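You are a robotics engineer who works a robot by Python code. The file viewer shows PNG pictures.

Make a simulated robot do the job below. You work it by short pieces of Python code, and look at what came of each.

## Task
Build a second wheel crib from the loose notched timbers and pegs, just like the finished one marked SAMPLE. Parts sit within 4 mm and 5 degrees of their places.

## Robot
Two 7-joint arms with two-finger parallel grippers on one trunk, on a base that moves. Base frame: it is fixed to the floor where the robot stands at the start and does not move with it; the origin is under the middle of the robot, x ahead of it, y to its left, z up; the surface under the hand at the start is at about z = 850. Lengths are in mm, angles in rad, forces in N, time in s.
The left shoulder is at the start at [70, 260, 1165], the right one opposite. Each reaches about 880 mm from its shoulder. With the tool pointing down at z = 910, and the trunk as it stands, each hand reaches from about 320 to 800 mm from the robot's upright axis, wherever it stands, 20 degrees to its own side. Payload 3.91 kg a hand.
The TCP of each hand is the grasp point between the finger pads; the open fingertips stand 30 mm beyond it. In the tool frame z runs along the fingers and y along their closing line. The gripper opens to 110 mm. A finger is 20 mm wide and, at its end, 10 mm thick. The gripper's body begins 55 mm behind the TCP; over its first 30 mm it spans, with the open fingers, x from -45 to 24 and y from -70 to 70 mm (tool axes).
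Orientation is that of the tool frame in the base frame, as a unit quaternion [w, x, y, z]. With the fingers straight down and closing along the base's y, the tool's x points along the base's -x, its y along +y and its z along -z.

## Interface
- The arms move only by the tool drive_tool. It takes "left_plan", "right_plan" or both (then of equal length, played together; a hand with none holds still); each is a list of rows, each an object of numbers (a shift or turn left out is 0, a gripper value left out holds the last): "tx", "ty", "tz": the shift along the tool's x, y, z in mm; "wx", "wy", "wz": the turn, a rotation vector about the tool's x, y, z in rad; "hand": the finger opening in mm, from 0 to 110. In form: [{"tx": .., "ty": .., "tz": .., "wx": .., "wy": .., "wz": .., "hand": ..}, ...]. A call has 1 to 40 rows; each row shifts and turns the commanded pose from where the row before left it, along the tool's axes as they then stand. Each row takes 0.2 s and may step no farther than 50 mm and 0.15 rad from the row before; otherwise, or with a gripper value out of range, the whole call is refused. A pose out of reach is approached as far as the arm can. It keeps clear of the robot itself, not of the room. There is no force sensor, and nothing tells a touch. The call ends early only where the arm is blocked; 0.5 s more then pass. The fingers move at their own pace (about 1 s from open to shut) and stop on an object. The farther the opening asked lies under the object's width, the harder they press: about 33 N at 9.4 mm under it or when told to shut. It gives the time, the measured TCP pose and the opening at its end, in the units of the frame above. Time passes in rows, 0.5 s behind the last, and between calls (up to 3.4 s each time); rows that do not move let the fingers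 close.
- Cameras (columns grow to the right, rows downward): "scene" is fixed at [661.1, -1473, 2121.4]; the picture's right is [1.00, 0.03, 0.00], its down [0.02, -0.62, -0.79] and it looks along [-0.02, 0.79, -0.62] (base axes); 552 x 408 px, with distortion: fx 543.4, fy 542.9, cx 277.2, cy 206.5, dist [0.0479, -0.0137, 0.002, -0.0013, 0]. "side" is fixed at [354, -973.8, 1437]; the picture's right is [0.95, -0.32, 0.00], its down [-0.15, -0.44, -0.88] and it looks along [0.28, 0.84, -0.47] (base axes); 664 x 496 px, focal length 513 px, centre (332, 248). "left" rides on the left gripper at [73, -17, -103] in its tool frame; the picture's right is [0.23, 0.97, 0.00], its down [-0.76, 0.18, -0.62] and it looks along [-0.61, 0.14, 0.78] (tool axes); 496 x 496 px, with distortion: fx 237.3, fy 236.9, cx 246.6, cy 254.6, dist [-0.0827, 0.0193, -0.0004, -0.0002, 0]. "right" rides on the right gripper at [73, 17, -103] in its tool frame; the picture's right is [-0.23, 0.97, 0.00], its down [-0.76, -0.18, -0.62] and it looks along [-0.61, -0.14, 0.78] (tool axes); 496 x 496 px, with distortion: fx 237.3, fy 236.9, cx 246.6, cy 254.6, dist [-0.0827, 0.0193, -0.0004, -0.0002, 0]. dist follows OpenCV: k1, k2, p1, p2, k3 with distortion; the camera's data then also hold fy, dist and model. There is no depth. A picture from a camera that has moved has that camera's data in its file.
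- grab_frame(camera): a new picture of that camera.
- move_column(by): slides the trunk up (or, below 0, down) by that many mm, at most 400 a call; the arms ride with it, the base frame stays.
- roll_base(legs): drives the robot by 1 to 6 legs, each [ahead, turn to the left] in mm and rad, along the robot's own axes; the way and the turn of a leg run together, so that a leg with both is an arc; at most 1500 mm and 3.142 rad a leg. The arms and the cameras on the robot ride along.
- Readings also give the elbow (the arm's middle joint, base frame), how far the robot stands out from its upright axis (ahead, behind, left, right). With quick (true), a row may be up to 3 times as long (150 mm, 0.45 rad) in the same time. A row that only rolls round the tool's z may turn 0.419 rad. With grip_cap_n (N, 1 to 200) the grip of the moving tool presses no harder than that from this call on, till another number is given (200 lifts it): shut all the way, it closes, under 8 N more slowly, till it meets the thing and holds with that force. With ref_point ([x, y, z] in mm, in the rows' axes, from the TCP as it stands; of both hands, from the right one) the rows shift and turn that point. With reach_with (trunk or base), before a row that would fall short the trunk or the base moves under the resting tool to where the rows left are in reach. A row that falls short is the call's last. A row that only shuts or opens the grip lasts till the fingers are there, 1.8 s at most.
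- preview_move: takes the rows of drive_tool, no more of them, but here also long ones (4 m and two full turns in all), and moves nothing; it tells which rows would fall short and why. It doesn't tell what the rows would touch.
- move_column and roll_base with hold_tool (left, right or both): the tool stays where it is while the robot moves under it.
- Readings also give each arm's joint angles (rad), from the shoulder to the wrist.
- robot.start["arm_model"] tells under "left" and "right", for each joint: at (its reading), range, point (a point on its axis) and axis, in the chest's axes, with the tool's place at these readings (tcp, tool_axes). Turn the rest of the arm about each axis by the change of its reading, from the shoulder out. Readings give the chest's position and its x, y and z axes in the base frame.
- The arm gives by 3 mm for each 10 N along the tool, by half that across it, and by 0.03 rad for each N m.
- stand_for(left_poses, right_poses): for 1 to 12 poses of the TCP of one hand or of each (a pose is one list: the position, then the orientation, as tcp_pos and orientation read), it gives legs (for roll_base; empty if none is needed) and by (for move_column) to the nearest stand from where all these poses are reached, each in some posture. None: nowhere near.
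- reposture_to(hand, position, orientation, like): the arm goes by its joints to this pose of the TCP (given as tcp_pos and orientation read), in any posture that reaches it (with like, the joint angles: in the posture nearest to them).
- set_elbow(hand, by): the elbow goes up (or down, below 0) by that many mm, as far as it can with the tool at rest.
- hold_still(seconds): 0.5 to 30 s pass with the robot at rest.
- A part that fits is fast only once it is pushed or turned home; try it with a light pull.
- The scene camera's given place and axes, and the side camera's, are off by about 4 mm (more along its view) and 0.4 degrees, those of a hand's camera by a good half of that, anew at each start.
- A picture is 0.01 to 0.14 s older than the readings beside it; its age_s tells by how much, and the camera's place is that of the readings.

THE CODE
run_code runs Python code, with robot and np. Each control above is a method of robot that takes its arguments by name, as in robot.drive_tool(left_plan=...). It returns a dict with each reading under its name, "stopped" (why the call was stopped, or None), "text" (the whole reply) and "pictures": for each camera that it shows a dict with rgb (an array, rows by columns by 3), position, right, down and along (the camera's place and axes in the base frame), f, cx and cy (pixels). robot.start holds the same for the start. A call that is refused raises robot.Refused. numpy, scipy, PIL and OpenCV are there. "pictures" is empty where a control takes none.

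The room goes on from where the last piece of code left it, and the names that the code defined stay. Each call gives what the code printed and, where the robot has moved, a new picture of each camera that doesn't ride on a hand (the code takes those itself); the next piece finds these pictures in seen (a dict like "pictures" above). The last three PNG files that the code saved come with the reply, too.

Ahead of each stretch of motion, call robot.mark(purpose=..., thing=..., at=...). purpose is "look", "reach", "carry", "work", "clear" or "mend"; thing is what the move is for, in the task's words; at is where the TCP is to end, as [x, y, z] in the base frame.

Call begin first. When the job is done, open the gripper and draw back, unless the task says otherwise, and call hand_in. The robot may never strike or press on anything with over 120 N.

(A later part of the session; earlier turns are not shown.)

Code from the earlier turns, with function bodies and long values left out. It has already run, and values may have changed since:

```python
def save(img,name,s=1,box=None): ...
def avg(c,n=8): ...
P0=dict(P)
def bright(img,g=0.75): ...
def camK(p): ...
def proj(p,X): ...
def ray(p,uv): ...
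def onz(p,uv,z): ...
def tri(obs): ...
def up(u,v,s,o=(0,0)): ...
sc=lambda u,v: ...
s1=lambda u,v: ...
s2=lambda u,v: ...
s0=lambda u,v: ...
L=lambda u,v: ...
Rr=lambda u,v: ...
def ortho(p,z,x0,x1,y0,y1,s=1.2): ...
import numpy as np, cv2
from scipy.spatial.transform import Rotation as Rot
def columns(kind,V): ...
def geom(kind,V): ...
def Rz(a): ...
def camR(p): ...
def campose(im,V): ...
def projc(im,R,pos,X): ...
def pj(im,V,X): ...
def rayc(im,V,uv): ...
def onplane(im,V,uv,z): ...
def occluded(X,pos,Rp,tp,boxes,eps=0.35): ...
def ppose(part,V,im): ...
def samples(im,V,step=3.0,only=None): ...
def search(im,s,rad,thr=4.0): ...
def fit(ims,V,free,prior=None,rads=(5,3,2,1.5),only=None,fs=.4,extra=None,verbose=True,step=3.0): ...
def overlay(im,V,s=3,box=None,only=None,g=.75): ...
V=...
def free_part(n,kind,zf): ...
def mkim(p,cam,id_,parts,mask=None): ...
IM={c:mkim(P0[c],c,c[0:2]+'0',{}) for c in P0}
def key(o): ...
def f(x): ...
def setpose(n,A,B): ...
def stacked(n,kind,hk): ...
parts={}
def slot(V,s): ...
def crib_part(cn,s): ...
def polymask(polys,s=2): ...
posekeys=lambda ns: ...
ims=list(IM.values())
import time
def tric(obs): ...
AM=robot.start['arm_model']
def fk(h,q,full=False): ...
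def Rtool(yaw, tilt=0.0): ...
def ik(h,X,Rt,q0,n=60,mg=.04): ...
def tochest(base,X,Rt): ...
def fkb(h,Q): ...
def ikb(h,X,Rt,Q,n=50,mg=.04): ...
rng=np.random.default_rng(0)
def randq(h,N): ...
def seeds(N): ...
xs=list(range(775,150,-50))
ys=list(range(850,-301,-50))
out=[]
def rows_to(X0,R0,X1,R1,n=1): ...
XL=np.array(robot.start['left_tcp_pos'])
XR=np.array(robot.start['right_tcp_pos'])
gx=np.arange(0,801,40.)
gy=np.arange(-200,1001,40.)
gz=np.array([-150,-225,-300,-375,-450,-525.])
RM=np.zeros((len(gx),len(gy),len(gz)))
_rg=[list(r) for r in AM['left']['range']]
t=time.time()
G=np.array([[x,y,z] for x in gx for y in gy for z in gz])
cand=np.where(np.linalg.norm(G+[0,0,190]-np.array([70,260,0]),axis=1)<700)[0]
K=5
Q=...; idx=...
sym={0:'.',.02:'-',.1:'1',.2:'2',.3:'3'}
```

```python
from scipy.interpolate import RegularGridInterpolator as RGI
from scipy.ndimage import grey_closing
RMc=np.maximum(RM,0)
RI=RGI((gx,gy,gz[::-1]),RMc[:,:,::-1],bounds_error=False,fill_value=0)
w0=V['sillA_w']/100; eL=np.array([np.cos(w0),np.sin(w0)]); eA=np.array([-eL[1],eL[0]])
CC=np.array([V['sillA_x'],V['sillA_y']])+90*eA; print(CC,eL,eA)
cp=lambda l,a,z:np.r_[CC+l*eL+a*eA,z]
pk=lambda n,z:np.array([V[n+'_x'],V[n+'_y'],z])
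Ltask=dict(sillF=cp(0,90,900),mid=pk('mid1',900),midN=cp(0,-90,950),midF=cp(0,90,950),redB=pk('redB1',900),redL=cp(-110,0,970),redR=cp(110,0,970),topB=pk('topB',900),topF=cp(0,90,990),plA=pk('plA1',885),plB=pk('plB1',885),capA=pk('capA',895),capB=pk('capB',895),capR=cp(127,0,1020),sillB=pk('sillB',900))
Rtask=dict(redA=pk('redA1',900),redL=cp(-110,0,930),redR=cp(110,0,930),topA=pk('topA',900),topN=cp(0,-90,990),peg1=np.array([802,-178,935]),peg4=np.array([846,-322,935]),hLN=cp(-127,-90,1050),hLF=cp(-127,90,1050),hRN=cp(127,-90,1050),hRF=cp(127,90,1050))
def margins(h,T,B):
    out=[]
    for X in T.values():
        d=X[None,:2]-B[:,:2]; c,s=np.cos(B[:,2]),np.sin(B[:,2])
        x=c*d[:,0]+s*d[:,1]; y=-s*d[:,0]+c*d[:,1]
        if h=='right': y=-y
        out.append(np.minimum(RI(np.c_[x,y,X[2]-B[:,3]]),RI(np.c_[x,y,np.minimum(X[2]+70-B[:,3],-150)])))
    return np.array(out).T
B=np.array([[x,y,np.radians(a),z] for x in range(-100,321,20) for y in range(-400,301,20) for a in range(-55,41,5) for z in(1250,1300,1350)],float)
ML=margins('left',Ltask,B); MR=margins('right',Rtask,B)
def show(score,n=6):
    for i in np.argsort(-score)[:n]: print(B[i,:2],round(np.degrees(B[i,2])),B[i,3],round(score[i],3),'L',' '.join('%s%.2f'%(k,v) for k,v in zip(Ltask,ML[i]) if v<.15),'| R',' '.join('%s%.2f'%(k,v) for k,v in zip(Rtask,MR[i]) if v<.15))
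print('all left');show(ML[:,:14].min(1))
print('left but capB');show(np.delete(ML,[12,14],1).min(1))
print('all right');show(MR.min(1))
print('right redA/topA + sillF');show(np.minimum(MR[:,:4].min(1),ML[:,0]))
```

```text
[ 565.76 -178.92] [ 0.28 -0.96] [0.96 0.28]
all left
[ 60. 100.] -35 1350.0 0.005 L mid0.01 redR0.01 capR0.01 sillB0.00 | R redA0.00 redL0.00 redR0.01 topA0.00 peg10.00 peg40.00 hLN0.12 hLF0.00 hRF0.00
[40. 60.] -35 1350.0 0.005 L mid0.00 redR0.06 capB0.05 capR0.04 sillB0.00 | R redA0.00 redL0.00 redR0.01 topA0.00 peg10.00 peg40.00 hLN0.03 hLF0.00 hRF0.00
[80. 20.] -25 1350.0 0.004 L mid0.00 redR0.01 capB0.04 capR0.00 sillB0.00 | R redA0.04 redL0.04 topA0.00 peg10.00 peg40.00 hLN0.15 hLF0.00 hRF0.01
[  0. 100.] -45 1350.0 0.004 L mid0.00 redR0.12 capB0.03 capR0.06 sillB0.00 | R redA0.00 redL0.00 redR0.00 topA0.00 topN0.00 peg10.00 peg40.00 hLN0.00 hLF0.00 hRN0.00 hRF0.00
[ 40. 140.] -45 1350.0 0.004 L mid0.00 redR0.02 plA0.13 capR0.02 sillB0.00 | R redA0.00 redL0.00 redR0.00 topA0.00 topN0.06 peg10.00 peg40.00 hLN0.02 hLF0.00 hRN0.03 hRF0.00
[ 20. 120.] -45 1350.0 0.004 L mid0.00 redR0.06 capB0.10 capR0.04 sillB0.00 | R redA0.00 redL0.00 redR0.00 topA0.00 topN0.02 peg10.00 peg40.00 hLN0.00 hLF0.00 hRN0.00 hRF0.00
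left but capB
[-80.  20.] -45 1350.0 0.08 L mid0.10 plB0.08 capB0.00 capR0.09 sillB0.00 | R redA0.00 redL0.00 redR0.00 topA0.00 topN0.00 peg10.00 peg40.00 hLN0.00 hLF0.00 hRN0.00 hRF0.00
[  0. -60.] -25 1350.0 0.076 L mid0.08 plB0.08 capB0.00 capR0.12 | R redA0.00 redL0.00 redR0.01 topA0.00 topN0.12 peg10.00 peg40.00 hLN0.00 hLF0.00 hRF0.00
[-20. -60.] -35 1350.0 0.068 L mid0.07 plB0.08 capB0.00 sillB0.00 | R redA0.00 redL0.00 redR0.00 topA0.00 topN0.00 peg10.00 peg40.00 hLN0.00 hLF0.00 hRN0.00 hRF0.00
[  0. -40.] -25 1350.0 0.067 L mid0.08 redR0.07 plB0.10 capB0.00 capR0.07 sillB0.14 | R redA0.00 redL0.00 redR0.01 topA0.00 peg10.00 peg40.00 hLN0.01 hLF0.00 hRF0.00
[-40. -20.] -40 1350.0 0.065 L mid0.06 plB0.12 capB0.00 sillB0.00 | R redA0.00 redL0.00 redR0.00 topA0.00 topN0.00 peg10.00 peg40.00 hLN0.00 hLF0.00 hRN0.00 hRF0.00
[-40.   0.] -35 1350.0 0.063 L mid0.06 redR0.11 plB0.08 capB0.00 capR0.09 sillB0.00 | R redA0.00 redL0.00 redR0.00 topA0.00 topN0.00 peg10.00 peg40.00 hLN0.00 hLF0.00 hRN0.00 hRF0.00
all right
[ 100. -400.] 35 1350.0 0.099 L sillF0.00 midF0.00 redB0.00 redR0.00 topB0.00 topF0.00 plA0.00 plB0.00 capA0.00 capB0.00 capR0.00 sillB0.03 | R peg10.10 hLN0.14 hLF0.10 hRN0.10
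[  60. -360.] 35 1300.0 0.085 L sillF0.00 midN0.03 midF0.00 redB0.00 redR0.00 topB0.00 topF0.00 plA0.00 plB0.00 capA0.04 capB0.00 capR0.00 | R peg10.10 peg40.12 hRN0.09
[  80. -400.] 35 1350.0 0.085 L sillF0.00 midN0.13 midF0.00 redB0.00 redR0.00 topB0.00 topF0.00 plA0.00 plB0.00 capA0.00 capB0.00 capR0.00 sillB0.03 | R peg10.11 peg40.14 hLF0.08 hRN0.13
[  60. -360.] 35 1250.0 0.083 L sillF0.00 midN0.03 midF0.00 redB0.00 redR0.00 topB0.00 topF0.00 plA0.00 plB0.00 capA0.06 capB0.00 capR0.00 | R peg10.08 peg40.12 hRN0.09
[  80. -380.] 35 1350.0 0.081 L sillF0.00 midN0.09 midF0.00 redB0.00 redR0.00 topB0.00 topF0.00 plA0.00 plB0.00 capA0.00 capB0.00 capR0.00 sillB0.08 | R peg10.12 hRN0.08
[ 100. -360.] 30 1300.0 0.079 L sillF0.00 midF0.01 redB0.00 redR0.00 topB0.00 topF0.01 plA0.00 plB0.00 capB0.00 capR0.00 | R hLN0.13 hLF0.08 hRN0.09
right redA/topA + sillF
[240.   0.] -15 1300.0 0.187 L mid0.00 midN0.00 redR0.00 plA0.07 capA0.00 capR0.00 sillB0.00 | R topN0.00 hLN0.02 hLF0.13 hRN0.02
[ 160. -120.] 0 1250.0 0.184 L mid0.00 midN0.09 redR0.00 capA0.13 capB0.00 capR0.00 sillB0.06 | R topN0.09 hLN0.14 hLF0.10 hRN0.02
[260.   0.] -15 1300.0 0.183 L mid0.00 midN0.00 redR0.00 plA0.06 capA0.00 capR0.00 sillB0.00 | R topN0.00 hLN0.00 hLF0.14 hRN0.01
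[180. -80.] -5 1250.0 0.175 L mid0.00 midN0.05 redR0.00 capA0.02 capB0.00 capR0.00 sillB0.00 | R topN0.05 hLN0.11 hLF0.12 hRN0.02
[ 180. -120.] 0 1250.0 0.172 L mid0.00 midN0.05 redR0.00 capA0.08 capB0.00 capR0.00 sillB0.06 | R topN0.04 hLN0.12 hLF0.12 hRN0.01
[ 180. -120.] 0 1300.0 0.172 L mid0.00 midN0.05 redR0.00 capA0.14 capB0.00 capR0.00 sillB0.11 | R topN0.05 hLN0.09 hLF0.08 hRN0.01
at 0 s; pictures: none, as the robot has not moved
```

```python
Ltask.update(topN=cp(0,-90,990),red1L=cp(-110,0,925),capL=cp(-127,0,1020),pl4=cp(70,0,1010),pl1=cp(-78,0,1010))
Rtask.update(topF=cp(0,90,990),red2R=cp(110,0,970),mid=pk('mid1',900),midN=cp(0,-90,950),midF=cp(0,90,950),capA=pk('capA',895),capR=cp(127,0,1020))
ML=margins('left',Ltask,B); MR=margins('right',Rtask,B)
Lk=list(Ltask);Rk=list(Rtask)
def best(Ls,Rs,n=4):
    M=np.c_[ML[:,[Lk.index(k) for k in Ls]],MR[:,[Rk.index(k) for k in Rs]]]; names=['L'+k for k in Ls]+['R'+k for k in Rs]
    sc_=M.min(1)+.02*M.mean(1); print('--',Ls,Rs)
    for i in np.argsort(-sc_)[:n]: print(B[i,:2],round(np.degrees(B[i,2])),B[i,3],round(M[i].min(),2),' '.join('%s %.2f'%(k,v) for k,v in zip(names,M[i]) if v<.2))
best(['sillB','sillF','redB','red1L','redL','mid','midN','midF','topB','topN'],['redA','redR','red2R'])
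best(['sillF','redB','red1L','redL','mid','midN','midF'],['redA','redR','red2R'])
best(['sillB','sillF'],['redA','redR','redL'])
best(['mid','midN','midF','redB','redL','redR','topB','topF'],[])
best(['topB','topF'],['topA','topN'])
best(['topB','topN'],['topA','topF'])
best(['capB','capL','plA','plB','pl1','pl4'],[])
best(['capA','capR','plA','plB','pl1','pl4'],[])
best(['capA','capL','plA','plB','pl1','pl4','topB','topF'],[])
best([],['peg1','peg4','hLN','hLF','hRN','hRF'])
best([],['mid','midN','midF','redA','redR','redL'])
```

```text
-- ['sillB', 'sillF', 'redB', 'red1L', 'redL', 'mid', 'midN', 'midF', 'topB', 'topN'] ['redA', 'redR', 'red2R']
[ 40. -80.] -10 1350.0 0.11 LsillB 0.16 LsillF 0.11 Lmid 0.11 LmidN 0.18 LmidF 0.18 LtopB 0.14 LtopN 0.18
[  40. -100.] -10 1350.0 0.1 LsillF 0.18 Lmid 0.10 LtopB 0.11
[  40. -120.] -15 1350.0 0.1 Lmid 0.10 LtopB 0.11 RredA 0.19
[ 200. -240.] 10 1350.0 0.1 Lmid 0.11 LmidN 0.17 LtopB 0.10 LtopN 0.16
-- ['sillF', 'redB', 'red1L', 'redL', 'mid', 'midN', 'midF'] ['redA', 'redR', 'red2R']
[  40. -180.] -5 1350.0 0.25 
[ 100. -220.] 5 1350.0 0.24 
[  40. -200.] -5 1350.0 0.24 
[  20. -180.] -5 1350.0 0.23 
-- ['sillB', 'sillF'] ['redA', 'redR', 'redL']
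[ 120. -120.] 0 1350.0 0.18 LsillF 0.19 RredL 0.18
[ 140. -120.] 0 1350.0 0.18 LsillB 0.18 RredL 0.18
[ 160. -120.] 0 1350.0 0.18 LsillB 0.18 RredL 0.18
[ 120. -160.] 5 1250.0 0.17 LsillB 0.20 LsillF 0.18 RredL 0.17
-- ['mid', 'midN', 'midF', 'redB', 'redL', 'redR', 'topB', 'topF'] []
[-80. -20.] -45 1350.0 0.14 Lmid 0.15 LtopB 0.14
[-80.   0.] -45 1350.0 0.13 Lmid 0.13
[  40. -200.] -30 1350.0 0.13 Lmid 0.14 LmidN 0.20 LredL 0.13 LtopB 0.14
[-60. -60.] -40 1350.0 0.11 Lmid 0.15 LtopB 0.11
-- ['topB', 'topF'] ['topA', 'topN']
[ 200. -180.] -5 1350.0 0.19 RtopN 0.19
[ 200. -200.] 0 1350.0 0.17 RtopA 0.17 RtopN 0.17
[ 140. -180.] 5 1250.0 0.17 LtopB 0.17 RtopN 0.17
[ 200. -220.] 5 1350.0 0.16 RtopN 0.16
-- ['topB', 'topN'] ['topA', 'topF']
[ 200. -220.] 5 1350.0 0.17 LtopN 0.17
[ 200. -200.] 0 1350.0 0.17 LtopN 0.18 RtopA 0.17 RtopF 0.18
[ 200. -240.] 5 1350.0 0.16 LtopN 0.16 RtopF 0.18
[ 160. -200.] 5 1250.0 0.16 LtopB 0.19 LtopN 0.16
-- ['capB', 'capL', 'plA', 'plB', 'pl1', 'pl4'] []
[120.  20.] -30 1350.0 0.21 
[80. 60.] -35 1350.0 0.2 LplA 0.20
[60. 80.] -35 1350.0 0.19 LplA 0.19
[120.  40.] -30 1350.0 0.19 LplA 0.19
-- ['capA', 'capR', 'plA', 'plB', 'pl1', 'pl4'] []
[ 20. -40.] -35 1350.0 0.25 
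[-20.   0.] -40 1350.0 0.25 
[ 20. -20.] -35 1350.0 0.25 
[  0. -20.] -35 1350.0 0.25 
-- ['capA', 'capL', 'plA', 'plB', 'pl1', 'pl4', 'topB', 'topF'] []
[-20.  40.] -40 1350.0 0.29 
[-40.  60.] -45 1350.0 0.28 
[ 0. 40.] -35 1350.0 0.28 
[-20.  80.] -45 1350.0 0.28 
-- [] ['peg1', 'peg4', 'hLN', 'hLF', 'hRN', 'hRF']
[ 100. -400.] 35 1350.0 0.1 Rpeg1 0.10 RhLN 0.14 RhLF 0.10 RhRN 0.10
[120. -60.] 0 1300.0 0.09 Rpeg1 0.10 Rpeg4 0.09 RhLN 0.16 RhRN 0.09
[  60. -360.] 35 1300.0 0.09 Rpeg1 0.10 Rpeg4 0.12 RhRN 0.09
[  80. -400.] 35 1350.0 0.08 Rpeg1 0.11 Rpeg4 0.14 RhLN 0.17 RhLF 0.08 RhRN 0.13
-- [] ['mid', 'midN', 'midF', 'redA', 'redR', 'redL']
[-60.  40.] 20 1350.0 0.29 
[-20.  80.] 15 1350.0 0.29 
[  0. 120.] 10 1350.0 0.28 
[ 40. 160.] 5 1350.0 0.28
at 0 s; pictures: none, as the robot has not moved
```

```python
Ball=B.copy()
def setB(Bn):
    global B,ML,MR
    B=np.array(Bn,float); ML=margins('left',Ltask,B); MR=margins('right',Rtask,B)
cands=[]
for d in range(-100,221,20):
    for a1 in range(-45,10,5):
        for a2 in range(-45,31,5):
            for z in(1300,1350,1400):
                cands.append([d*np.cos(np.radians(a1)),d*np.sin(np.radians(a1)),np.radians(a2),z])
setB(cands)
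best(['sillB','sillF','redB','red1L','redL','mid','midN','midF'],['redA','redR','red2R'],8)
best(['sillF','redB','red1L','redL','mid','midN','midF'],['redA','redR','red2R'],8)
best(['sillF','redB','red1L','redL','mid','midN','midF','topB','topF'],['redA','redR','red2R'],8)
best([],['topA','topN'],5)
```

```text
-- ['sillB', 'sillF', 'redB', 'red1L', 'redL', 'mid', 'midN', 'midF'] ['redA', 'redR', 'red2R']
[ 84.85 -84.85] -10 1400.0 0.13 LsillF 0.18 Lmid 0.13 LmidN 0.18
[ 113.14 -113.14] -5 1400.0 0.13 Lmid 0.13 LmidN 0.15
[ 91.93 -77.13] -10 1400.0 0.12 LsillF 0.20 Lmid 0.12 LmidN 0.15
[ 141.42 -141.42] 0 1400.0 0.12 Lmid 0.13 LmidN 0.12
[ 98.99 -98.99] -5 1400.0 0.12 LsillF 0.19 Lmid 0.16 LmidN 0.12 LmidF 0.20
[ 76.6  -64.28] -10 1400.0 0.12 LsillF 0.12 Lmid 0.15 LmidN 0.13 LmidF 0.18
[ 65.53 -45.89] -15 1400.0 0.12 LsillF 0.12 Lmid 0.13 LmidN 0.18 RredA 0.12
[ 122.57 -102.85] -5 1400.0 0.11 Lmid 0.11 LmidN 0.12
-- ['sillF', 'redB', 'red1L', 'redL', 'mid', 'midN', 'midF'] ['redA', 'redR', 'red2R']
[ 84.85 -84.85] -10 1400.0 0.13 LsillF 0.18 Lmid 0.13 LmidN 0.18
[ 113.14 -113.14] -5 1400.0 0.13 Lmid 0.13 LmidN 0.15
[ 91.93 -77.13] -10 1400.0 0.12 LsillF 0.20 Lmid 0.12 LmidN 0.15
[ 141.42 -141.42] 0 1400.0 0.12 Lmid 0.13 LmidN 0.12
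[ 98.99 -98.99] -5 1400.0 0.12 LsillF 0.19 Lmid 0.16 LmidN 0.12 LmidF 0.20
[ 76.6  -64.28] -10 1400.0 0.12 LsillF 0.12 Lmid 0.15 LmidN 0.13 LmidF 0.18
[ 65.53 -45.89] -15 1400.0 0.12 LsillF 0.12 Lmid 0.13 LmidN 0.18 RredA 0.12
[ 122.57 -102.85] -5 1400.0 0.11 Lmid 0.11 LmidN 0.12
-- ['sillF', 'redB', 'red1L', 'redL', 'mid', 'midN', 'midF', 'topB', 'topF'] ['redA', 'redR', 'red2R']
[ 84.85 -84.85] -10 1400.0 0.13 LsillF 0.18 Lmid 0.13 LmidN 0.18
[ 113.14 -113.14] -5 1400.0 0.13 Lmid 0.13 LmidN 0.15
[ 91.93 -77.13] -10 1400.0 0.12 LsillF 0.20 Lmid 0.12 LmidN 0.15
[ 141.42 -141.42] 0 1400.0 0.12 Lmid 0.13 LmidN 0.12
[ 98.99 -98.99] -5 1400.0 0.12 LsillF 0.19 Lmid 0.16 LmidN 0.12 LmidF 0.20 LtopF 0.20
[ 76.6  -64.28] -10 1400.0 0.12 LsillF 0.12 Lmid 0.15 LmidN 0.13 LmidF 0.18
[ 65.53 -45.89] -15 1400.0 0.12 LsillF 0.12 Lmid 0.13 LmidN 0.18 RredA 0.12
[ 122.57 -102.85] -5 1400.0 0.11 Lmid 0.11 LmidN 0.12
-- [] ['topA', 'topN']
[ 155.56 -155.56] 0 1300.0 0.13 RtopA 0.16 RtopN 0.13
[ 163.83 -114.72] -5 1300.0 0.12 RtopA 0.12 RtopN 0.12
[ 141.42 -141.42] 5 1300.0 0.1 RtopA 0.15 RtopN 0.10
[ 155.56 -155.56] 5 1300.0 0.1 RtopN 0.10
[ 168.53 -141.41] 0 1300.0 0.09 RtopA 0.17 RtopN 0.09
at 0 s; pictures: none, as the robot has not moved
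```

```python
import itertools
Ltask.update(pl2=cp(-26,0,1010),pl3=cp(26,0,1010),pl4=cp(90,0,1010),peg1=Rtask['peg1'],hLN=Rtask['hLN'],hLF=Rtask['hLF'])
Lk=list(Ltask);Rk=list(Rtask)
hs=np.arange(-50,41,5); zs=(1250,1300,1350,1400); pos=[(x,y) for x in range(40,281,20) for y in range(-200,121,20)]
setB([[x,y,np.radians(a),z] for x,y in pos for a in hs for z in zs])
FL=ML.reshape(len(pos),len(hs),len(zs),-1).max(2); FR=MR.reshape(len(pos),len(hs),len(zs),-1).max(2)
def seqs():
    for reds in(0,1):
      for tops in(0,1,2,3):
        for caps in(0,1,2,3):
          for pg in (0,1):
            s=['LsillB','LsillF']
            s+=[['RredA','RredR','LredB','Lred1L'],['RredA','RredR','RredA','RredL']][reds]
            s+=['Lmid','LmidF','Lmid','LmidN']
            s+=[['RredA','Rred2R','LredB','LredL'],['LredB','LredL','LredB','LredR']][reds]
            s+=[['RtopA','RtopF','LtopB','LtopN'],['RtopA','RtopN','LtopB','LtopF'],['LtopB','LtopN','RtopA','RtopF'],['LtopB','LtopF','RtopA','RtopN']][tops]
            c1,c2=[('capA','capB'),('capB','capA')][caps%2]
            pl=['LplA','Lpl1','LplA','Lpl2','LplB','Lpl3','LplB','Lpl4']
            s+=['L'+c1,'LcapL']+pl+['L'+c2,'LcapR'] if caps<2 else ['L'+c1,'LcapR','LplA','Lpl4','LplA','Lpl3','LplB','Lpl2','LplB','Lpl1','L'+c2,'LcapL']
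            o=['hRN','hRF','hLN','hLF'] if pg else ['hLN','hLF','hRN','hRF']
            for hh,p in zip(o,['peg1','peg1','peg4','peg4']): s+=['R'+p,'R'+hh]
            yield (reds,tops,caps,pg),s
res=[]
for thr in(.05,.1):
  res=[]
  for ip,p in enumerate(pos):
    for key_,s in seqs():
        cur=np.ones(len(hs),bool); segs=[]; okk=True; st=s[0]
        for a in s:
            f=(FL[ip,:,Lk.index(a[1:])] if a[0]=='L' else FR[ip,:,Rk.index(a[1:])])>=thr
            if not f.any(): okk=False;break
            if (cur&f).any(): cur&=f
            else: segs.append((st,hs[cur].tolist())); cur=f.copy(); st=a
        if okk: segs.append((st,hs[cur].tolist())); res.append((len(segs),p,key_,segs))
  res.sort(key=lambda r:r[0]); print(thr,len(res)); seenp=set()
  for r in res:
    if r[1] not in seenp: print(r); seenp.add(r[1])
    if len(seenp)>7: break
```

```text
0.05 5760
(3, (160, -100), (0, 0, 0, 0), [('LsillB', [-5, 0]), ('Lpl4', [-35]), ('Rpeg1', [-5, 0])])
(3, (160, -80), (0, 0, 0, 0), [('LsillB', [-5]), ('Lpl4', [-40, -35, -30]), ('Rpeg1', [-5, 0])])
(4, (140, -80), (0, 2, 0, 0), [('LsillB', [-5]), ('RtopA', [5, 10]), ('Lpl2', [-35]), ('Rpeg1', [0])])
(4, (140, -40), (0, 0, 0, 0), [('LsillB', [-10]), ('RtopA', [10, 15, 20, 25]), ('LtopN', [-25, -20]), ('Rpeg1', [-5, 0, 5])])
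(4, (180, -120), (0, 0, 0, 0), [('LsillB', [0]), ('Lpl4', [-30]), ('Rpeg1', [0, 5, 10, 15]), ('RhRN', [-10, -5])])
(4, (180, -100), (0, 0, 0, 0), [('LsillB', [0, 5]), ('LmidN', [-5]), ('Lpl4', [-35, -30]), ('Rpeg1', [-5])])
(5, (80, 20), (0, 0, 0, 0), [('LsillB', [-20]), ('RtopA', [30, 35, 40]), ('LtopB', [-30]), ('Rpeg1', [5]), ('Rpeg4', [15, 25, 40])])
(5, (80, 40), (0, 0, 0, 0), [('LsillB', [-20]), ('RtopA', [30, 35, 40]), ('LtopB', [-35]), ('Rpeg1', [0, 5]), ('Rpeg4', [20, 25, 30, 35, 40])])
0.1 3840
(8, (140, -20), (0, 0, 0, 0), [('LsillB', [-10]), ('Lmid', [5, 10, 15, 20, 25, 30, 35, 40]), ('LmidF', [-50, -45, -40, -35, -30, -25, -20, -15, -10]), ('Lmid', [5, 10, 15, 20, 25, 30, 35, 40]), ('LmidN', [-30, -25, -20]), ('RtopA', [10, 15, 20]), ('LtopN', [-25]), ('Rpeg1', [-5])])
(8, (160, -80), (0, 1, 0, 0), [('LsillB', [-10, -5, 0]), ('Lmid', [10, 15, 20, 25, 30, 35, 40]), ('LmidF', [-50, -45, -40, -35, -30, -25, -20, -15, -10, -5, 0]), ('Lmid', [10, 15, 20, 25, 30, 35, 40]), ('LmidN', [-25, -20, -15, -10]), ('RtopA', [0]), ('Lpl3', [-30]), ('Rpeg1', [-5])])
(8, (160, -60), (0, 2, 0, 0), [('LsillB', [-10, -5]), ('Lmid', [10, 15, 20, 25, 30, 35, 40]), ('LmidF', [-50, -45, -40, -35, -30, -25, -20, -15, -10, -5]), ('Lmid', [10, 15, 20, 25, 30, 35, 40]), ('LmidN', [-25, -20, -15]), ('RtopA', [0, 5]), ('Lpl2', [-35, -30]), ('Rpeg1', [-5])])
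(8, (160, -20), (0, 0, 0, 0), [('LsillB', [-10]), ('Lmid', [5, 10, 15, 20, 25, 30, 35, 40]), ('LmidF', [-50, -45, -40, -35, -30, -25, -20, -15, -10]), ('Lmid', [5, 10, 15, 20, 25, 30, 35, 40]), ('LmidN', [-30, -25, -20]), ('RtopA', [5, 10, 15, 20, 25]), ('LtopN', [-25]), ('Rpeg1', [-5])])
(9, (140, -40), (0, 0, 0, 1), [('LsillB', [-10, -5]), ('Lmid', [5, 10, 15, 20, 25, 30, 35, 40]), ('LmidF', [-50, -45, -40, -35, -30, -25, -20, -15, -10, -5]), ('Lmid', [5, 10, 15, 20, 25, 30, 35, 40]), ('LmidN', [-30, -25, -20, -15]), ('RtopA', [10, 15, 20]), ('LtopN', [-25]), ('Rpeg1', [-5]), ('Rpeg4', [0])])
(9, (180, -80), (0, 1, 0, 0), [('LsillB', [-5, 0]), ('Lmid', [15, 20, 25, 30, 35, 40]), ('LmidF', [-50, -45, -40, -35, -30, -25, -20, -15, -10, -5, 0]), ('Lmid', [15, 20, 25, 30, 35, 40]), ('LmidN', [-20, -15]), ('RtopA', [-5]), ('Lpl3', [-30]), ('Rpeg1', [-5, 0]), ('RhRN', [-10])])
(9, (180, -60), (0, 1, 0, 0), [('LsillB', [-5]), ('Lmid', [10, 15, 20, 25, 30, 35, 40]), ('LmidF', [-50, -45, -40, -35, -30, -25, -20, -15, -10, -5]), ('Lmid', [10, 15, 20, 25, 30, 35, 40]), ('LmidN', [-25, -20, -15]), ('RtopA', [-5]), ('Lpl3', [-30, -25]), ('Rpeg1', [-5]), ('RhRN', [-10])])
(9, (180, -40), (0, 2, 0, 1), [('LsillB', [-5]), ('Lmid', [10, 15, 20, 25, 30, 35, 40]), ('LmidF', [-50, -45, -40, -35, -30, -25, -20, -15, -10, -5]), ('Lmid', [10, 15, 20, 25, 30, 35, 40]), ('LmidN', [-25, -20]), ('RtopA', [-5, 0]), ('Lpl2', [-35, -30, -25]), ('Rpeg1', [-10]), ('Rpeg4', [-5])])
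at 0 s; pictures: none, as the robot has not moved
```

```python
lib2=r'''
def q2R(q): return Rot.from_quat([q[1],q[2],q[3],q[0]]).as_matrix()
def R2q(R): q=Rot.from_matrix(R).as_quat(); return [float(q[3]),float(q[0]),float(q[1]),float(q[2])]
def yawof(R): return np.arctan2(R[1,0],R[0,0])
def rounded(pts,rad=60):
    pts=[np.array(p,float) for p in pts]; out=[pts[0]]
    for i in range(1,len(pts)-1):
        a,b,c=pts[i-1],pts[i],pts[i+1]; la=np.linalg.norm(a-b); lc=np.linalg.norm(c-b)
        r=rad[i-1] if hasattr(rad,'__len__') else rad
        ra=min(r,la*(.5 if i>1 else .95)); rc=min(r,lc*(.5 if i<len(pts)-2 else .95))
        p0=b+(a-b)/la*ra; p2=b+(c-b)/lc*rc
        for t in np.linspace(0,1,12): out.append((1-t)**2*p0+2*t*(1-t)*b+t*t*p2)
    out.append(pts[-1]); out=np.array(out)
    s=np.r_[0,np.cumsum(np.linalg.norm(np.diff(out,axis=0),axis=1))]
    return out,s
def plan(X0,R0,pts,R1=None,dyaw=None,rad=60,v=46,v0=20,v1=14,turn=(0,1),n=None,wmax=.14,acc=.55):
    """poses along a rounded polyline; the turn is spread over the part 'turn' of the way"""
    C,s=rounded([X0]+list(pts),rad); Lt=max(s[-1],1e-6)
    if R1 is None: R1=R0
    if dyaw is None: dyaw=(yawof(R1)-yawof(R0)+np.pi)%(2*np.pi)-np.pi
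    rest=Rot.from_matrix((Rz(dyaw)@R0).T@R1).as_rotvec()
    ss=np.linspace(0,Lt,400); fr=np.clip((ss/Lt-turn[0])/(turn[1]-turn[0]),0,1)
    fr=.6*fr+.4*fr*fr*(3-2*fr)
    sp=np.minimum(v,np.minimum(v0+acc*ss,v1+acc*(Lt-ss)))
    ang=np.hypot(dyaw,np.linalg.norm(rest))
    T=np.r_[0,np.cumsum(np.maximum(np.diff(ss)/sp[1:],np.diff(fr)*ang/wmax))]
    N=n or max(1,int(np.ceil(T[-1]))); out=[]
    for t in np.linspace(0,T[-1],N+1)[1:]:
        si=np.interp(t,T,ss); f=np.interp(t,T,fr)
        out.append((np.array([np.interp(si,s,C[:,k]) for k in range(3)]),Rz(dyaw*f)@R0@Rot.from_rotvec(rest*f).as_matrix()))
    return out
def torows(X,R,poses,hands=None):
    rows=[]
    for i,(X1,R1) in enumerate(poses):
        d=R.T@(X1-X); w=Rot.from_matrix(R.T@R1).as_rotvec()
        row=dict(zip(['tx','ty','tz','wx','wy','wz'],[float(x) for x in np.r_[d,w]]))
        if hands and i in hands: row['hand']=float(hands[i])
        rows.append(row); X,R=X1,R1
    return rows
MOUNT={'left':(np.array([73.,-17,-103]),),'right':(np.array([73.,17,-103]),)}
def fingerboxes(g):
    out=[]
    for s in(-1,1):
        for (z0,z1,t,x0,x1) in((0,30,10,-10,10),(-55,0,16,-12,12)):
            ys=sorted([s*g/2,s*(g/2+t)]); out.append(np.array([[x0,ys[0],z0],[x1,ys[1],z1]],float))
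    return out
def corners(b): return np.array([[b[i][0],b[j][1],b[k][2]] for i in(0,1) for j in(0,1) for k in(0,1)])
'''
open('lib2.py','w').write(lib2); exec(lib2)
# nominal mount axes in the tool frame
for h in('left','right'):
    Rt=q2R(robot.start[h+'_orientation']); Rc=camR(P0[h]); np.set_printoptions(precision=4)
    print(h,(Rc@Rt), Rt.T@(P0[h]['position']-robot.start[h+'_tcp_pos']))
np.set_printoptions(precision=2)
S1=(160,-90,np.radians(-5),1350); S0=(0,0,0,1165)
def hyp(S,X,R):
    x,r=tochest(S,X,R); return x+np.array([0,0,1165.]),r
def prev(h,S,seq,X=None,R=None):
    X=np.array(robot.start[h+'_tcp_pos']) if X is None else X; R=Rtool(np.pi) if R is None else R; X0,R0=X,R; poses=[]
    for p,yaw in seq:
        x,r=hyp(S,p,Rtool(np.radians(yaw))); poses.append((x,r))
    return robot.preview_move(**{h+'_plan':torows(X0,R0,poses)})['text']
for S in(S1,(0,0,0,1350)):
  print(prev('left',S,[([255,428,1020],106),([255,428,888],106),([255,428,1010],106)]))
print(prev('left',S1,[([255,428,1020],106),([255,428,888],106),([255,428,1010],106),([500,250,1010],106),([652,-153,960],106),([652,-153,888],106)]))
print(prev('right',S1,[([600,-330,1200],107),([641,-378,1100],17),([641,-378,932],17),([597,-284,960],17),([597,-284,910],17)]))
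print(prev('right',S1,[([600,-330,1200],190),([641,-378,1100],197),([641,-378,932],197),([597,-284,960],197),([597,-284,910],197)]))
```

```text
left [[ 0.2279  0.9737  0.0001]
 [-0.7599  0.1779 -0.6252]
 [-0.6087  0.1424  0.7805]] [  73.9045  -17.8    -102.1524]
right [[-0.2278  0.9737 -0.0006]
 [-0.762  -0.1787 -0.6225]
 [-0.6062 -0.1414  0.7826]] [  75.6364   18.1488 -103.    ]
left hand would fall short: row 1, 2, 3 (row 1: joint 2, 4 at its end (1 is at the shoulder); short by 350.0 mm and 0.925 rad; another posture of the arm reaches the last pose; with reach_with the robot looks for a place from which the rows are in reach)
left hand would fall short: row 1, 2, 3 (row 1: joint 2, 4 at its end (1 is at the shoulder); short by 150.0 mm and 0.628 rad; another posture of the arm reaches the last pose; with reach_with the robot looks for a place from which the rows are in reach)
left hand would fall short: row 1, 2, 3, 4, 5, 6 (row 1: joint 2, 4 at its end (1 is at the shoulder); short by 350.0 mm and 0.925 rad; another posture of the arm reaches the last pose; with reach_with the robot looks for a place from which the rows are in reach)
every row is in reach
right hand would fall short: row 1, 2, 3, 4, 5 (row 1: joint 3, 7 at its end (1 is at the shoulder); short by 99.0 mm and 0.087 rad; another posture of the arm reaches the last pose; with reach_with the robot looks for a place from which the rows are in reach)
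at 0 s; pictures: scene, side
```

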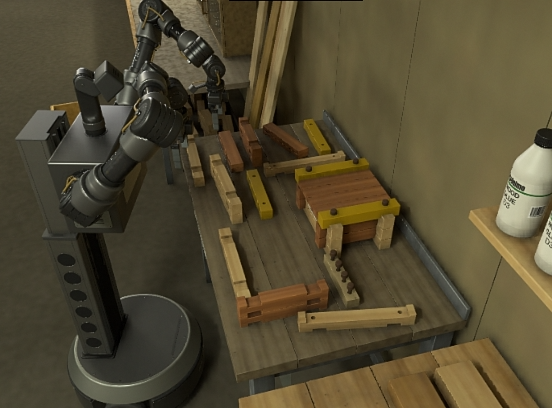

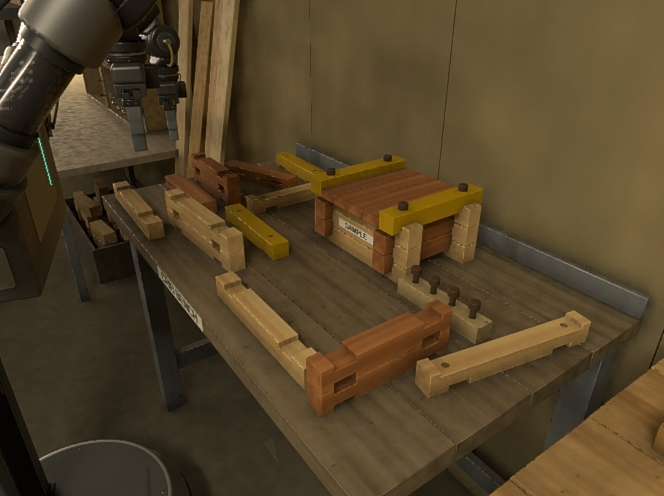

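```python
def bestq(h,S,X,yaw,N=40):
    x,r=tochest(S,X,Rtool(np.radians(yaw)))
    sd_=seeds(N); sd_[:,6]=rng.uniform(-3,3,N)
    Q,e,pt=ikb(h,x,r,sd_,n=40,mg=.0); bq=None
    for mg in(0,.05,.1,.15,.2,.3,.4):
        Q,e,pt=ikb(h,x,r,Q,n=20,mg=mg); ok=(e<3e-3)&(Q[:,2]<0.2)
        if not ok.any(): break
        Q=Q[ok]; pt=pt[ok]; i=np.argsort(Q[:,0])[len(Q)//2]; bq=(mg,Q[i].copy(),pt[i,3].round())
    return bq
for n,yaws in dict(sillB=(106,-74),sillF=(106,-74),redB=(106,-74),red1L=(16,196),mid=(110,-70),midN=(106,-74),topB=(17,197),plA=(107,-73),plB=(127,-53),capB=(105,-75),capL=(16,196)).items():
    for y in yaws: print(n,y,bestq('left',S1,Ltask[n],y))
for y in(106,-74):
    print('pre',bestq('left',S1,[255,428,1000],y))
    print('pre0',bestq('left',(0,0,0,1350),[255,428,1000],y))
```

```text
sillB 106 (0.3, array([ 0.76,  1.79, -2.25,  2.2 , -0.1 , -0.47,  0.28]), array([ 16., 635.,  29.]))
sillB -74 (0.2, array([-0.95,  1.78, -0.92,  2.2 ,  0.34, -0.48, -2.8 ]), array([126., 635.,  17.]))
sillF 106 (0.2, array([ 1.29, -0.11, -1.82,  1.17, -1.26, -0.17,  1.65]), array([ 427.,  190., -109.]))
sillF -74 (0.2, array([ 1.29, -0.11, -1.82,  1.16, -1.26, -0.17, -1.5 ]), array([ 427.,  190., -109.]))
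redB 106 (0.4, array([ 1.07,  1.56, -1.82,  1.61, -0.82, -0.04,  0.41]), array([ 97., 638., -24.]))
redB -74 (0.2, array([ 1.26,  1.56, -2.01,  1.61, -0.82, -0.03, -2.73]), array([ 98., 638., -23.]))
red1L 16 (0.4, array([ 1.5 ,  0.01, -2.13,  1.92, -1.06, -0.25,  0.66]), array([446., 239., -43.]))
red1L 196 (0.4, array([ 1.51,  0.01, -2.14,  1.92, -1.05, -0.25, -2.48]), array([447., 237., -40.]))
mid 110 (0.05, array([ 1.27,  0.81, -2.3 ,  2.44, -1.01, -0.83,  1.89]), array([ 328.,  519., -101.]))
mid -70 (0.05, array([ 1.26,  0.82, -2.28,  2.44, -1.02, -0.83, -1.25]), array([ 326.,  520., -102.]))
midN 106 (0.1, array([ 1.41, -0.3 , -1.91,  1.69, -1.3 , -0.19,  2.36]), array([416., 120., -68.]))
midN -74 (0.1, array([ 1.41, -0.3 , -1.91,  1.69, -1.3 , -0.19, -0.78]), array([416., 120., -68.]))
topB 17 (0.4, array([ 1.35,  0.94, -1.94,  1.17, -1.02,  0.08, -0.9 ]), array([309., 548., -64.]))
topB 197 (0.4, array([ 1.31,  0.94, -1.85,  1.16, -1.06,  0.05,  2.21]), array([306., 549., -71.]))
plA 107 (0.4, array([ 1.01,  1.66, -1.98,  1.86, -0.62, -0.19,  0.48]), array([ 59., 639.,  -7.]))
plA -73 (0.4, array([-0.22,  1.68, -0.9 ,  1.87, -0.46, -0.17, -2.6 ]), array([ 92., 639.,  12.]))
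plB 127 (0.4, array([ 1.08,  1.11, -1.64,  0.71, -1.06,  0.23,  0.41]), array([242., 584., -96.]))
plB -53 (0.4, array([ 1.29,  1.11, -2.16,  0.85, -0.8 ,  0.41, -2.46]), array([250., 587., -69.]))
capB 105 None
capB -75 None
capL 16 (0.3, array([ 1.69,  0.08, -1.99,  2.15, -1.17, -0.12,  0.82]), array([448., 262.,  32.]))
capL 196 (0.3, array([ 1.69,  0.08, -1.99,  2.15, -1.17, -0.12, -2.33]), array([448., 262.,  32.]))
pre (0.1, array([ 0.64,  2.09, -1.91,  2.41, -0.36, -0.38,  0.33]), array([-36., 603., 125.]))
pre0 (0, array([ 1.44,  1.42, -1.87,  2.49, -1.31, -0.36,  1.31]), array([155., 629., -21.]))
pre (0.1, array([ 0.74,  2.11, -1.94,  2.41, -0.45, -0.38, -2.8 ]), array([-53., 599., 118.]))
pre0 (0, array([ 1.92,  1.36, -2.47,  2.48, -1.15, -0.38, -1.85]), array([171., 626.,  11.]))
at 0 s; pictures: none, as the robot has not moved
```

```python
def orth(R): U,S_,Vt=np.linalg.svd(R); return U@Vt
MR_={'left':orth(np.array([[0.2278,0.9737,0],[-0.7610,0.1780,-0.6238],[-0.6074,0.1421,0.7816]])),'right':orth(np.array([[-0.2278,0.9737,0],[-0.7610,-0.1780,-0.6238],[-0.6074,-0.1421,0.7816]]))}
MT_={'left':np.array([73.,-17,-103]),'right':np.array([73.,17,-103])}
BODY={'left':[(0,760),(70,675),(48,610),(88,548),(125,512),(160,515),(190,535),(690,612),(830,632),(892,742),(992,920),(992,992),(0,992)],
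      'right':[(0,925),(85,745),(145,628),(175,620),(295,612),(735,545),(815,530),(865,515),(885,517),(922,555),(918,600),(945,640),(992,720),(992,992),(0,992)]}
def handmask(h,gap):
    im=dict(K=IM[h]['K'],d=IM[h]['d']); m=np.ones((496,496),np.uint8)
    cv2.fillPoly(m,[np.round(np.array(BODY[h])/2).astype(np.int32)],0)
    for b in fingerboxes(gap):
        uv=projc(im,MR_[h],MT_[h],corners(b+np.array([[-1,-1,-1],[1,1,1.]])))
        cv2.fillConvexPoly(m,cv2.convexHull(np.round(uv).astype(np.int32)),0)
    return cv2.erode(m,np.ones((7,7),np.uint8))
def synth(h,X,R,gap,parts_):
    im=dict(rgb=np.full((496,496,3),60,np.uint8),K=IM[h]['K'],d=IM[h]['d'],R0=MR_[h]@R.T,pos0=X+R@MT_[h],cam='none',id='syn',parts=parts_,mask=handmask(h,gap))
    im['rgb'][im['mask']==0]=10
    return overlay(im,V,1)
V['crib_x'],V['crib_y'],V['crib_w']=CC[0],CC[1],w0*100
def fixed_part(kind,R,t): return dict(kind=kind,pose=lambda V,im:(R,np.array(t,float)))
tiles=[]
for yaw in(w0+np.pi,w0):
  for dz in(70,15):
    p=dict(parts); p['sillB']=fixed_part('sill',Rz(w0),cp(0,90,850+dz)); tiles.append(synth('left',cp(0,90,888+dz),Rtool(yaw),40,p))
for dz in(90,60,30,0):
    p=dict(parts); p['sillB']=fixed_part('sill',Rz(w0),cp(0,90,850)); p['redA2']=fixed_part('red',Rz(w0+np.pi/2),cp(110,0,872+dz)); tiles.append(synth('right',cp(110,0,910+dz),Rtool(w0+np.pi/2),40,p))
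save(np.vstack([np.hstack(tiles[:4]),np.hstack(tiles[4:])]),'a.png')
o=[]
for h in('left','right'):
    I=bright(P0[h]['rgb']).copy(); I[handmask(h,110)==0]//=np.array([1,2,2],np.uint8); o.append(I)
save(np.hstack(o),'b.png',1.7)
```

```text
at 0 s; pictures: a.png, b.png
```

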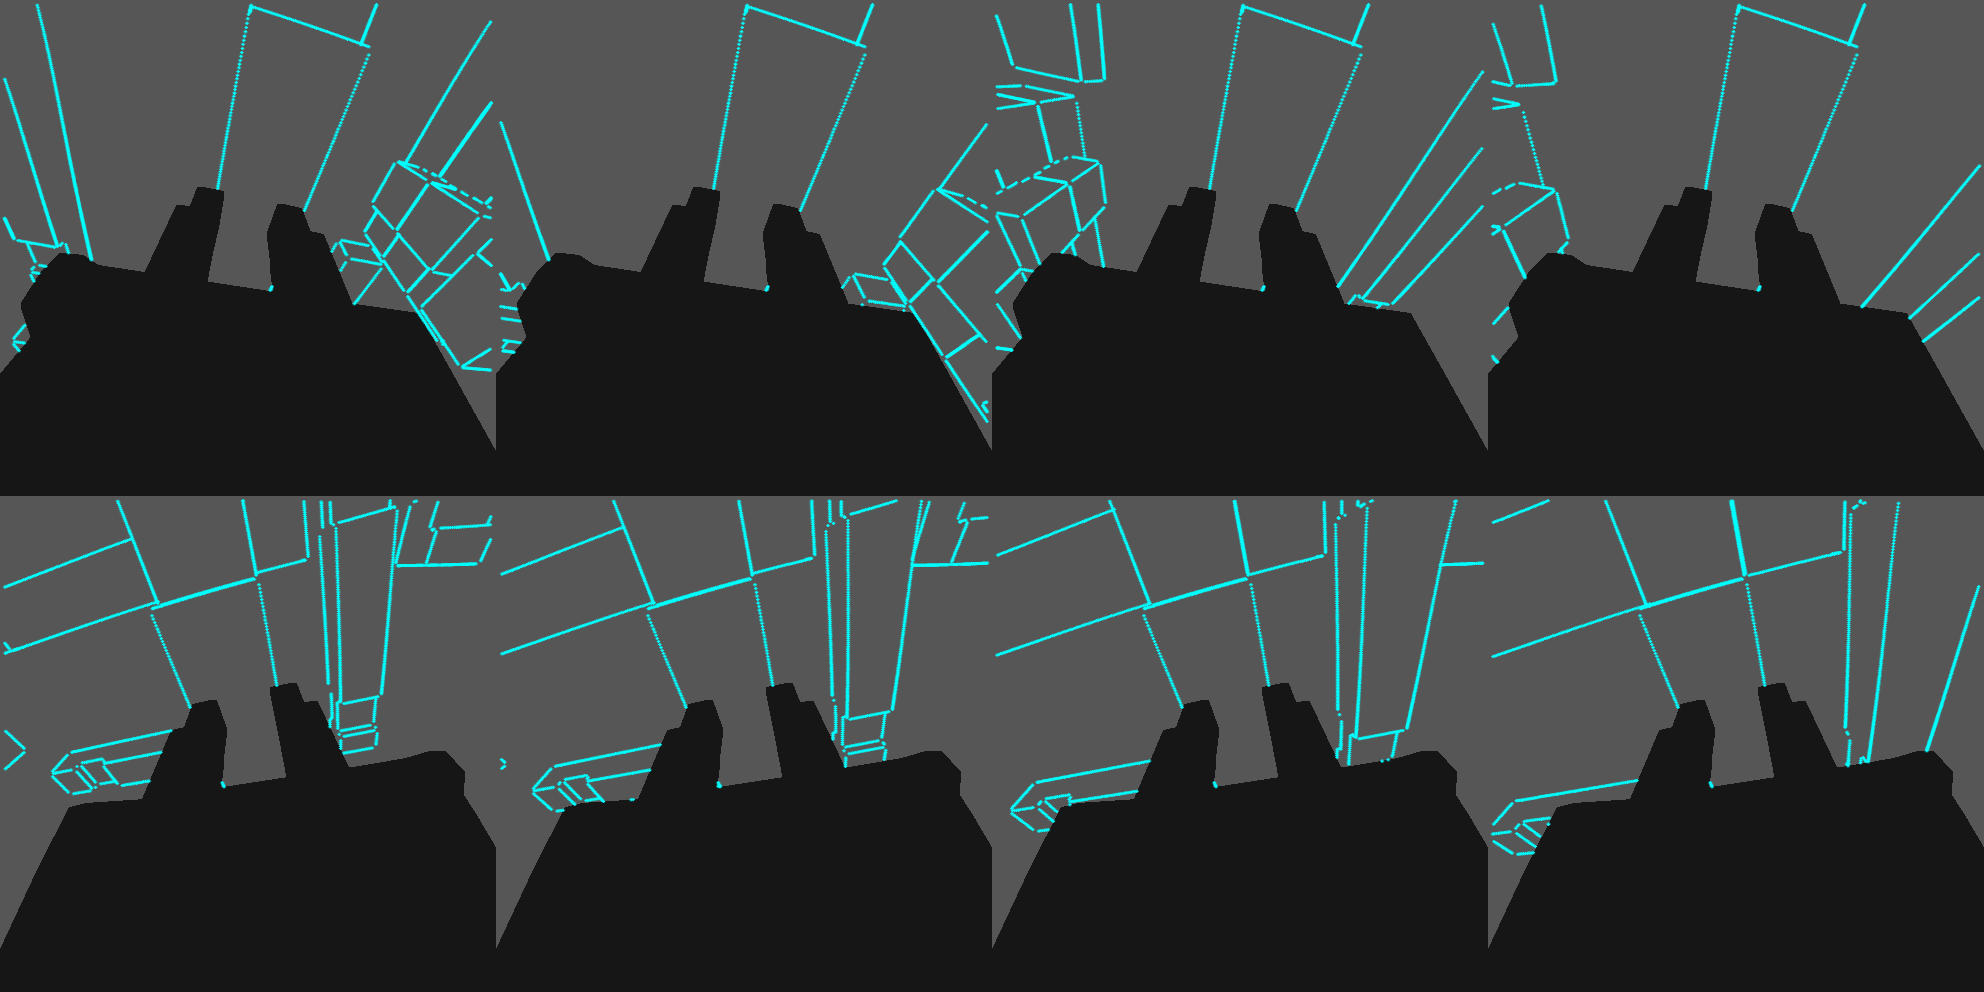

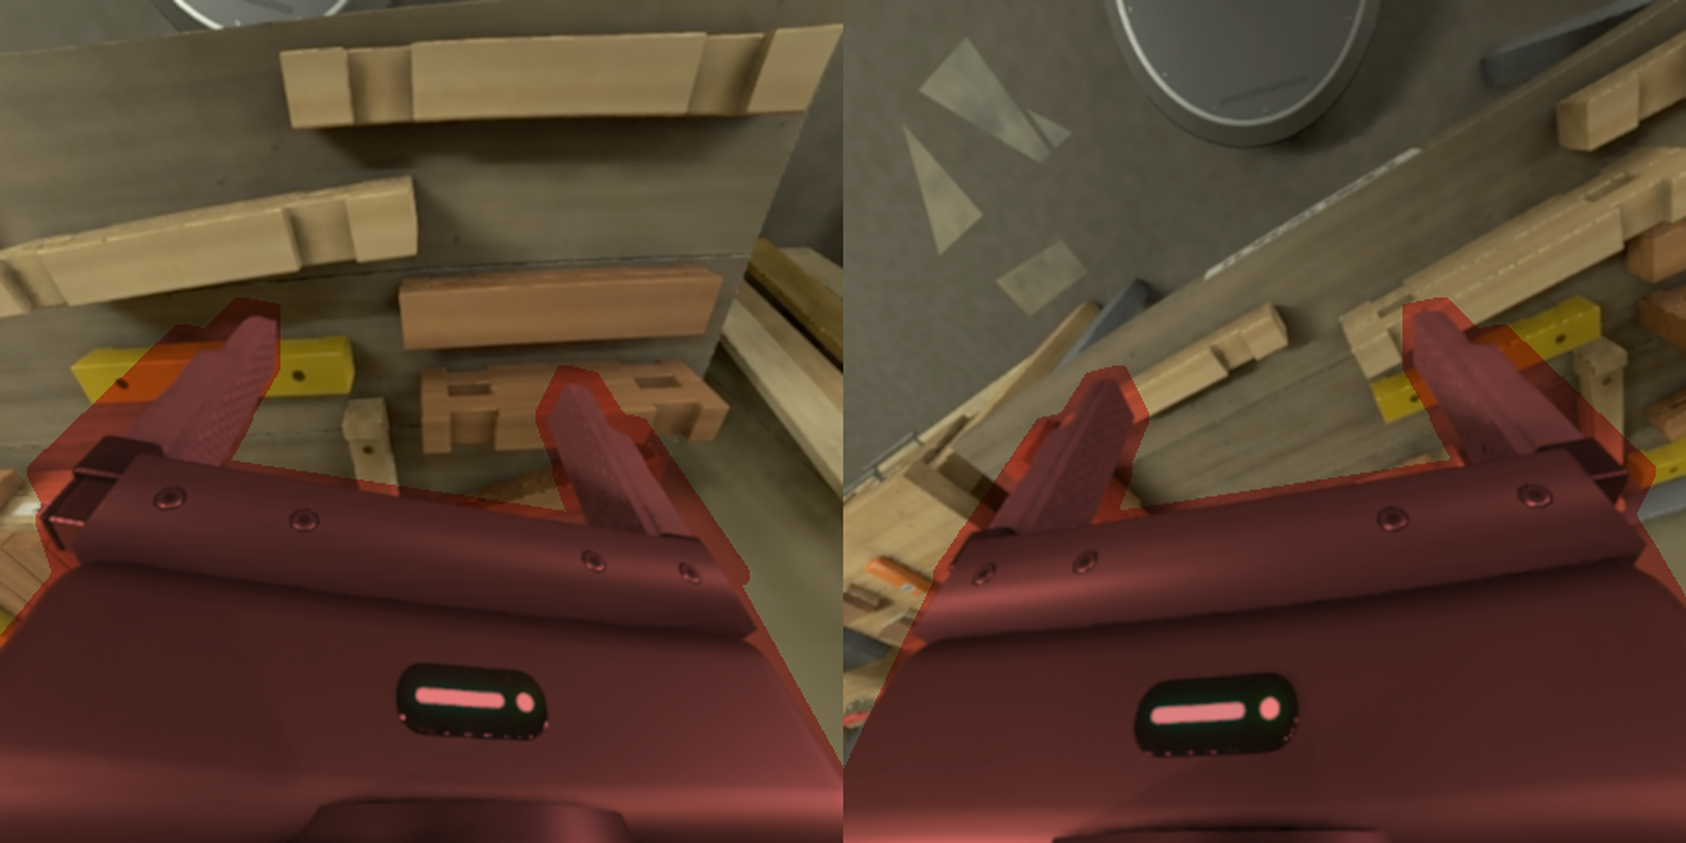

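```python
def brief(r):
    np.set_printoptions(precision=3,suppress=True)
    print('t',r['t'],'stopped',r['stopped'],'base',r['robot x, y, heading'],'chest',r['chest position'])
    for h in('left','right'):
        R=q2R(r[h+'_orientation']); print(' ',h,r[h+'_tcp_pos'],'yaw %.2f'%np.degrees(yawof(R)),'z-axis mrad',(R[:2,2]*1e3).round(1),'gap',r[h+'_finger_gap'],r[h+'_joint angles'])
    np.set_printoptions(precision=2)
robot.mark(purpose='reach',thing='second sill timber',at=[255,428,888])
r=robot.move_column(by=235); brief(r)
r=robot.roll_base(legs=[[30,-0.6],[125,0],[30,0.51]]); brief(r); print(r['text'])
```

```text
t 3.5 stopped None base [2.1, -0.5, 0.003] chest [0.2, 1.4, 1399.7]
  left [377.5, 369.3, 1348.0] yaw 180.00 z-axis mrad [-2.  0.] gap 109.9 [-0.237, 2.438, 0.433, 2.258, -0.997, 0.649, 2.761]
  right [314.6, -33.7, 1446.9] yaw 179.89 z-axis mrad [0. 0.] gap 109.9 [2.386, 0.143, -1.34, 2.009, -1.459, 0.866, -2.695]
t 8.5 stopped None base [162.7, -92.4, -0.097] chest [160.3, -90.9, 1399.9]
  left [569.1, 240.8, 1348.5] yaw 174.50 z-axis mrad [-2.   0.1] gap 109.9 [-0.236, 2.438, 0.431, 2.258, -0.998, 0.649, 2.759]
  right [469.0, -153.5, 1447.2] yaw 174.50 z-axis mrad [0. 0.] gap 109.9 [2.386, 0.143, -1.34, 2.007, -1.461, 0.866, -2.698]
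t: 8.5
left_tcp_pos: [569.1, 240.8, 1348.5]
left_orientation: [-0.001, 0.048, 0.999, 0.0]
left_finger_gap: 109.9
left_joint angles: [-0.236, 2.438, 0.431, 2.258, -0.998, 0.649, 2.759]
left_elbow: [375.0, 384.6, 1681.9]
right_tcp_pos: [469.0, -153.5, 1447.2]
right_orientation: [0.0, 0.048, 0.999, 0.0]
right_finger_gap: 109.9
right_joint angles: [2.386, 0.143, -1.34, 2.007, -1.461, 0.866, -2.698]
right_elbow: [454.9, -402.0, 1678.8]
trunk travel left (down, up): [-909.0, 31.0]
robot x, y, heading: [162.7, -92.4, -0.097]
stands out: [428.0, 284.0, 575.0, 354.0]
chest position: [160.3, -90.9, 1399.9]
chest axes: [[0.9954, -0.0962, 0.0004], [0.0962, 0.9954, -0.0005], [-0.0003, 0.0005, 1.0]]
at 9 s; pictures: scene, side
```

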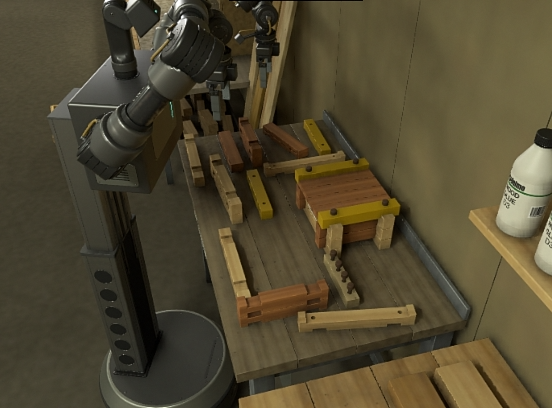

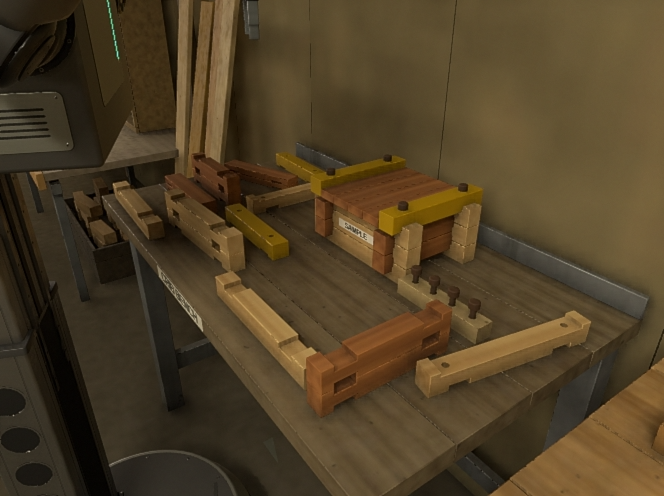

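```python
last=r; NIM=[0]; ALL=list(ims); world=dict(parts)
def shot(c,n=6,prt=None,keep=True):
    p=avg(c,n); NIM[0]+=1
    im=mkim(p,c,c[:2]+str(NIM[0]),dict(world if prt is None else prt))
    if c in('left','right'):
        im['mask']=handmask(c,last[c+'_finger_gap']); im['X']=np.array(last[c+'_tcp_pos']); im['Rt']=q2R(last[c+'_orientation'])
    if keep: ALL.append(im)
    return im
def imkeys(im): return [im['id']+s%i for s in('_r%d','_t%d') for i in range(3)]
def impri(im,sr=1.5,st=.6): return {k:(0.,sr if '_r' in k else st) for k in imkeys(im)}
il=shot('left'); ir=shot('right')
np.set_printoptions(precision=4)
for h,im in(('left',il),('right',ir)):
    print(h,im['Rt'].T@(im['pos0']-im['X']),Rot.from_matrix(im['R0']@im['Rt']@MR_[h].T).as_rotvec()*1e3)
    Rt=q2R(robot.start[h+'_orientation']); print('  start',Rt.T@(IM[h]['pos0']-robot.start[h+'_tcp_pos']),Rot.from_matrix(IM[h]['R0']@Rt@MR_[h].T).as_rotvec()*1e3)
np.set_printoptions(precision=2)
save(overlay(il,V,3,(0,0,496,400)),'a.png'); save(overlay(ir,V,3,(0,0,496,400)),'b.png')
```

```text
left [  72.937   -17.7648 -102.1528] [0.652  0.2746 0.3822]
  start [  73.9045  -17.8    -102.1524] [1.735  0.0004 0.1263]
right [  73.0064   16.376  -103.6   ] [-0.6229  1.0121 -1.1462]
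  start [  75.6364   18.1488 -103.    ] [-1.7164 -0.4538 -0.3932]
at 9 s; pictures: a.png, b.png
```

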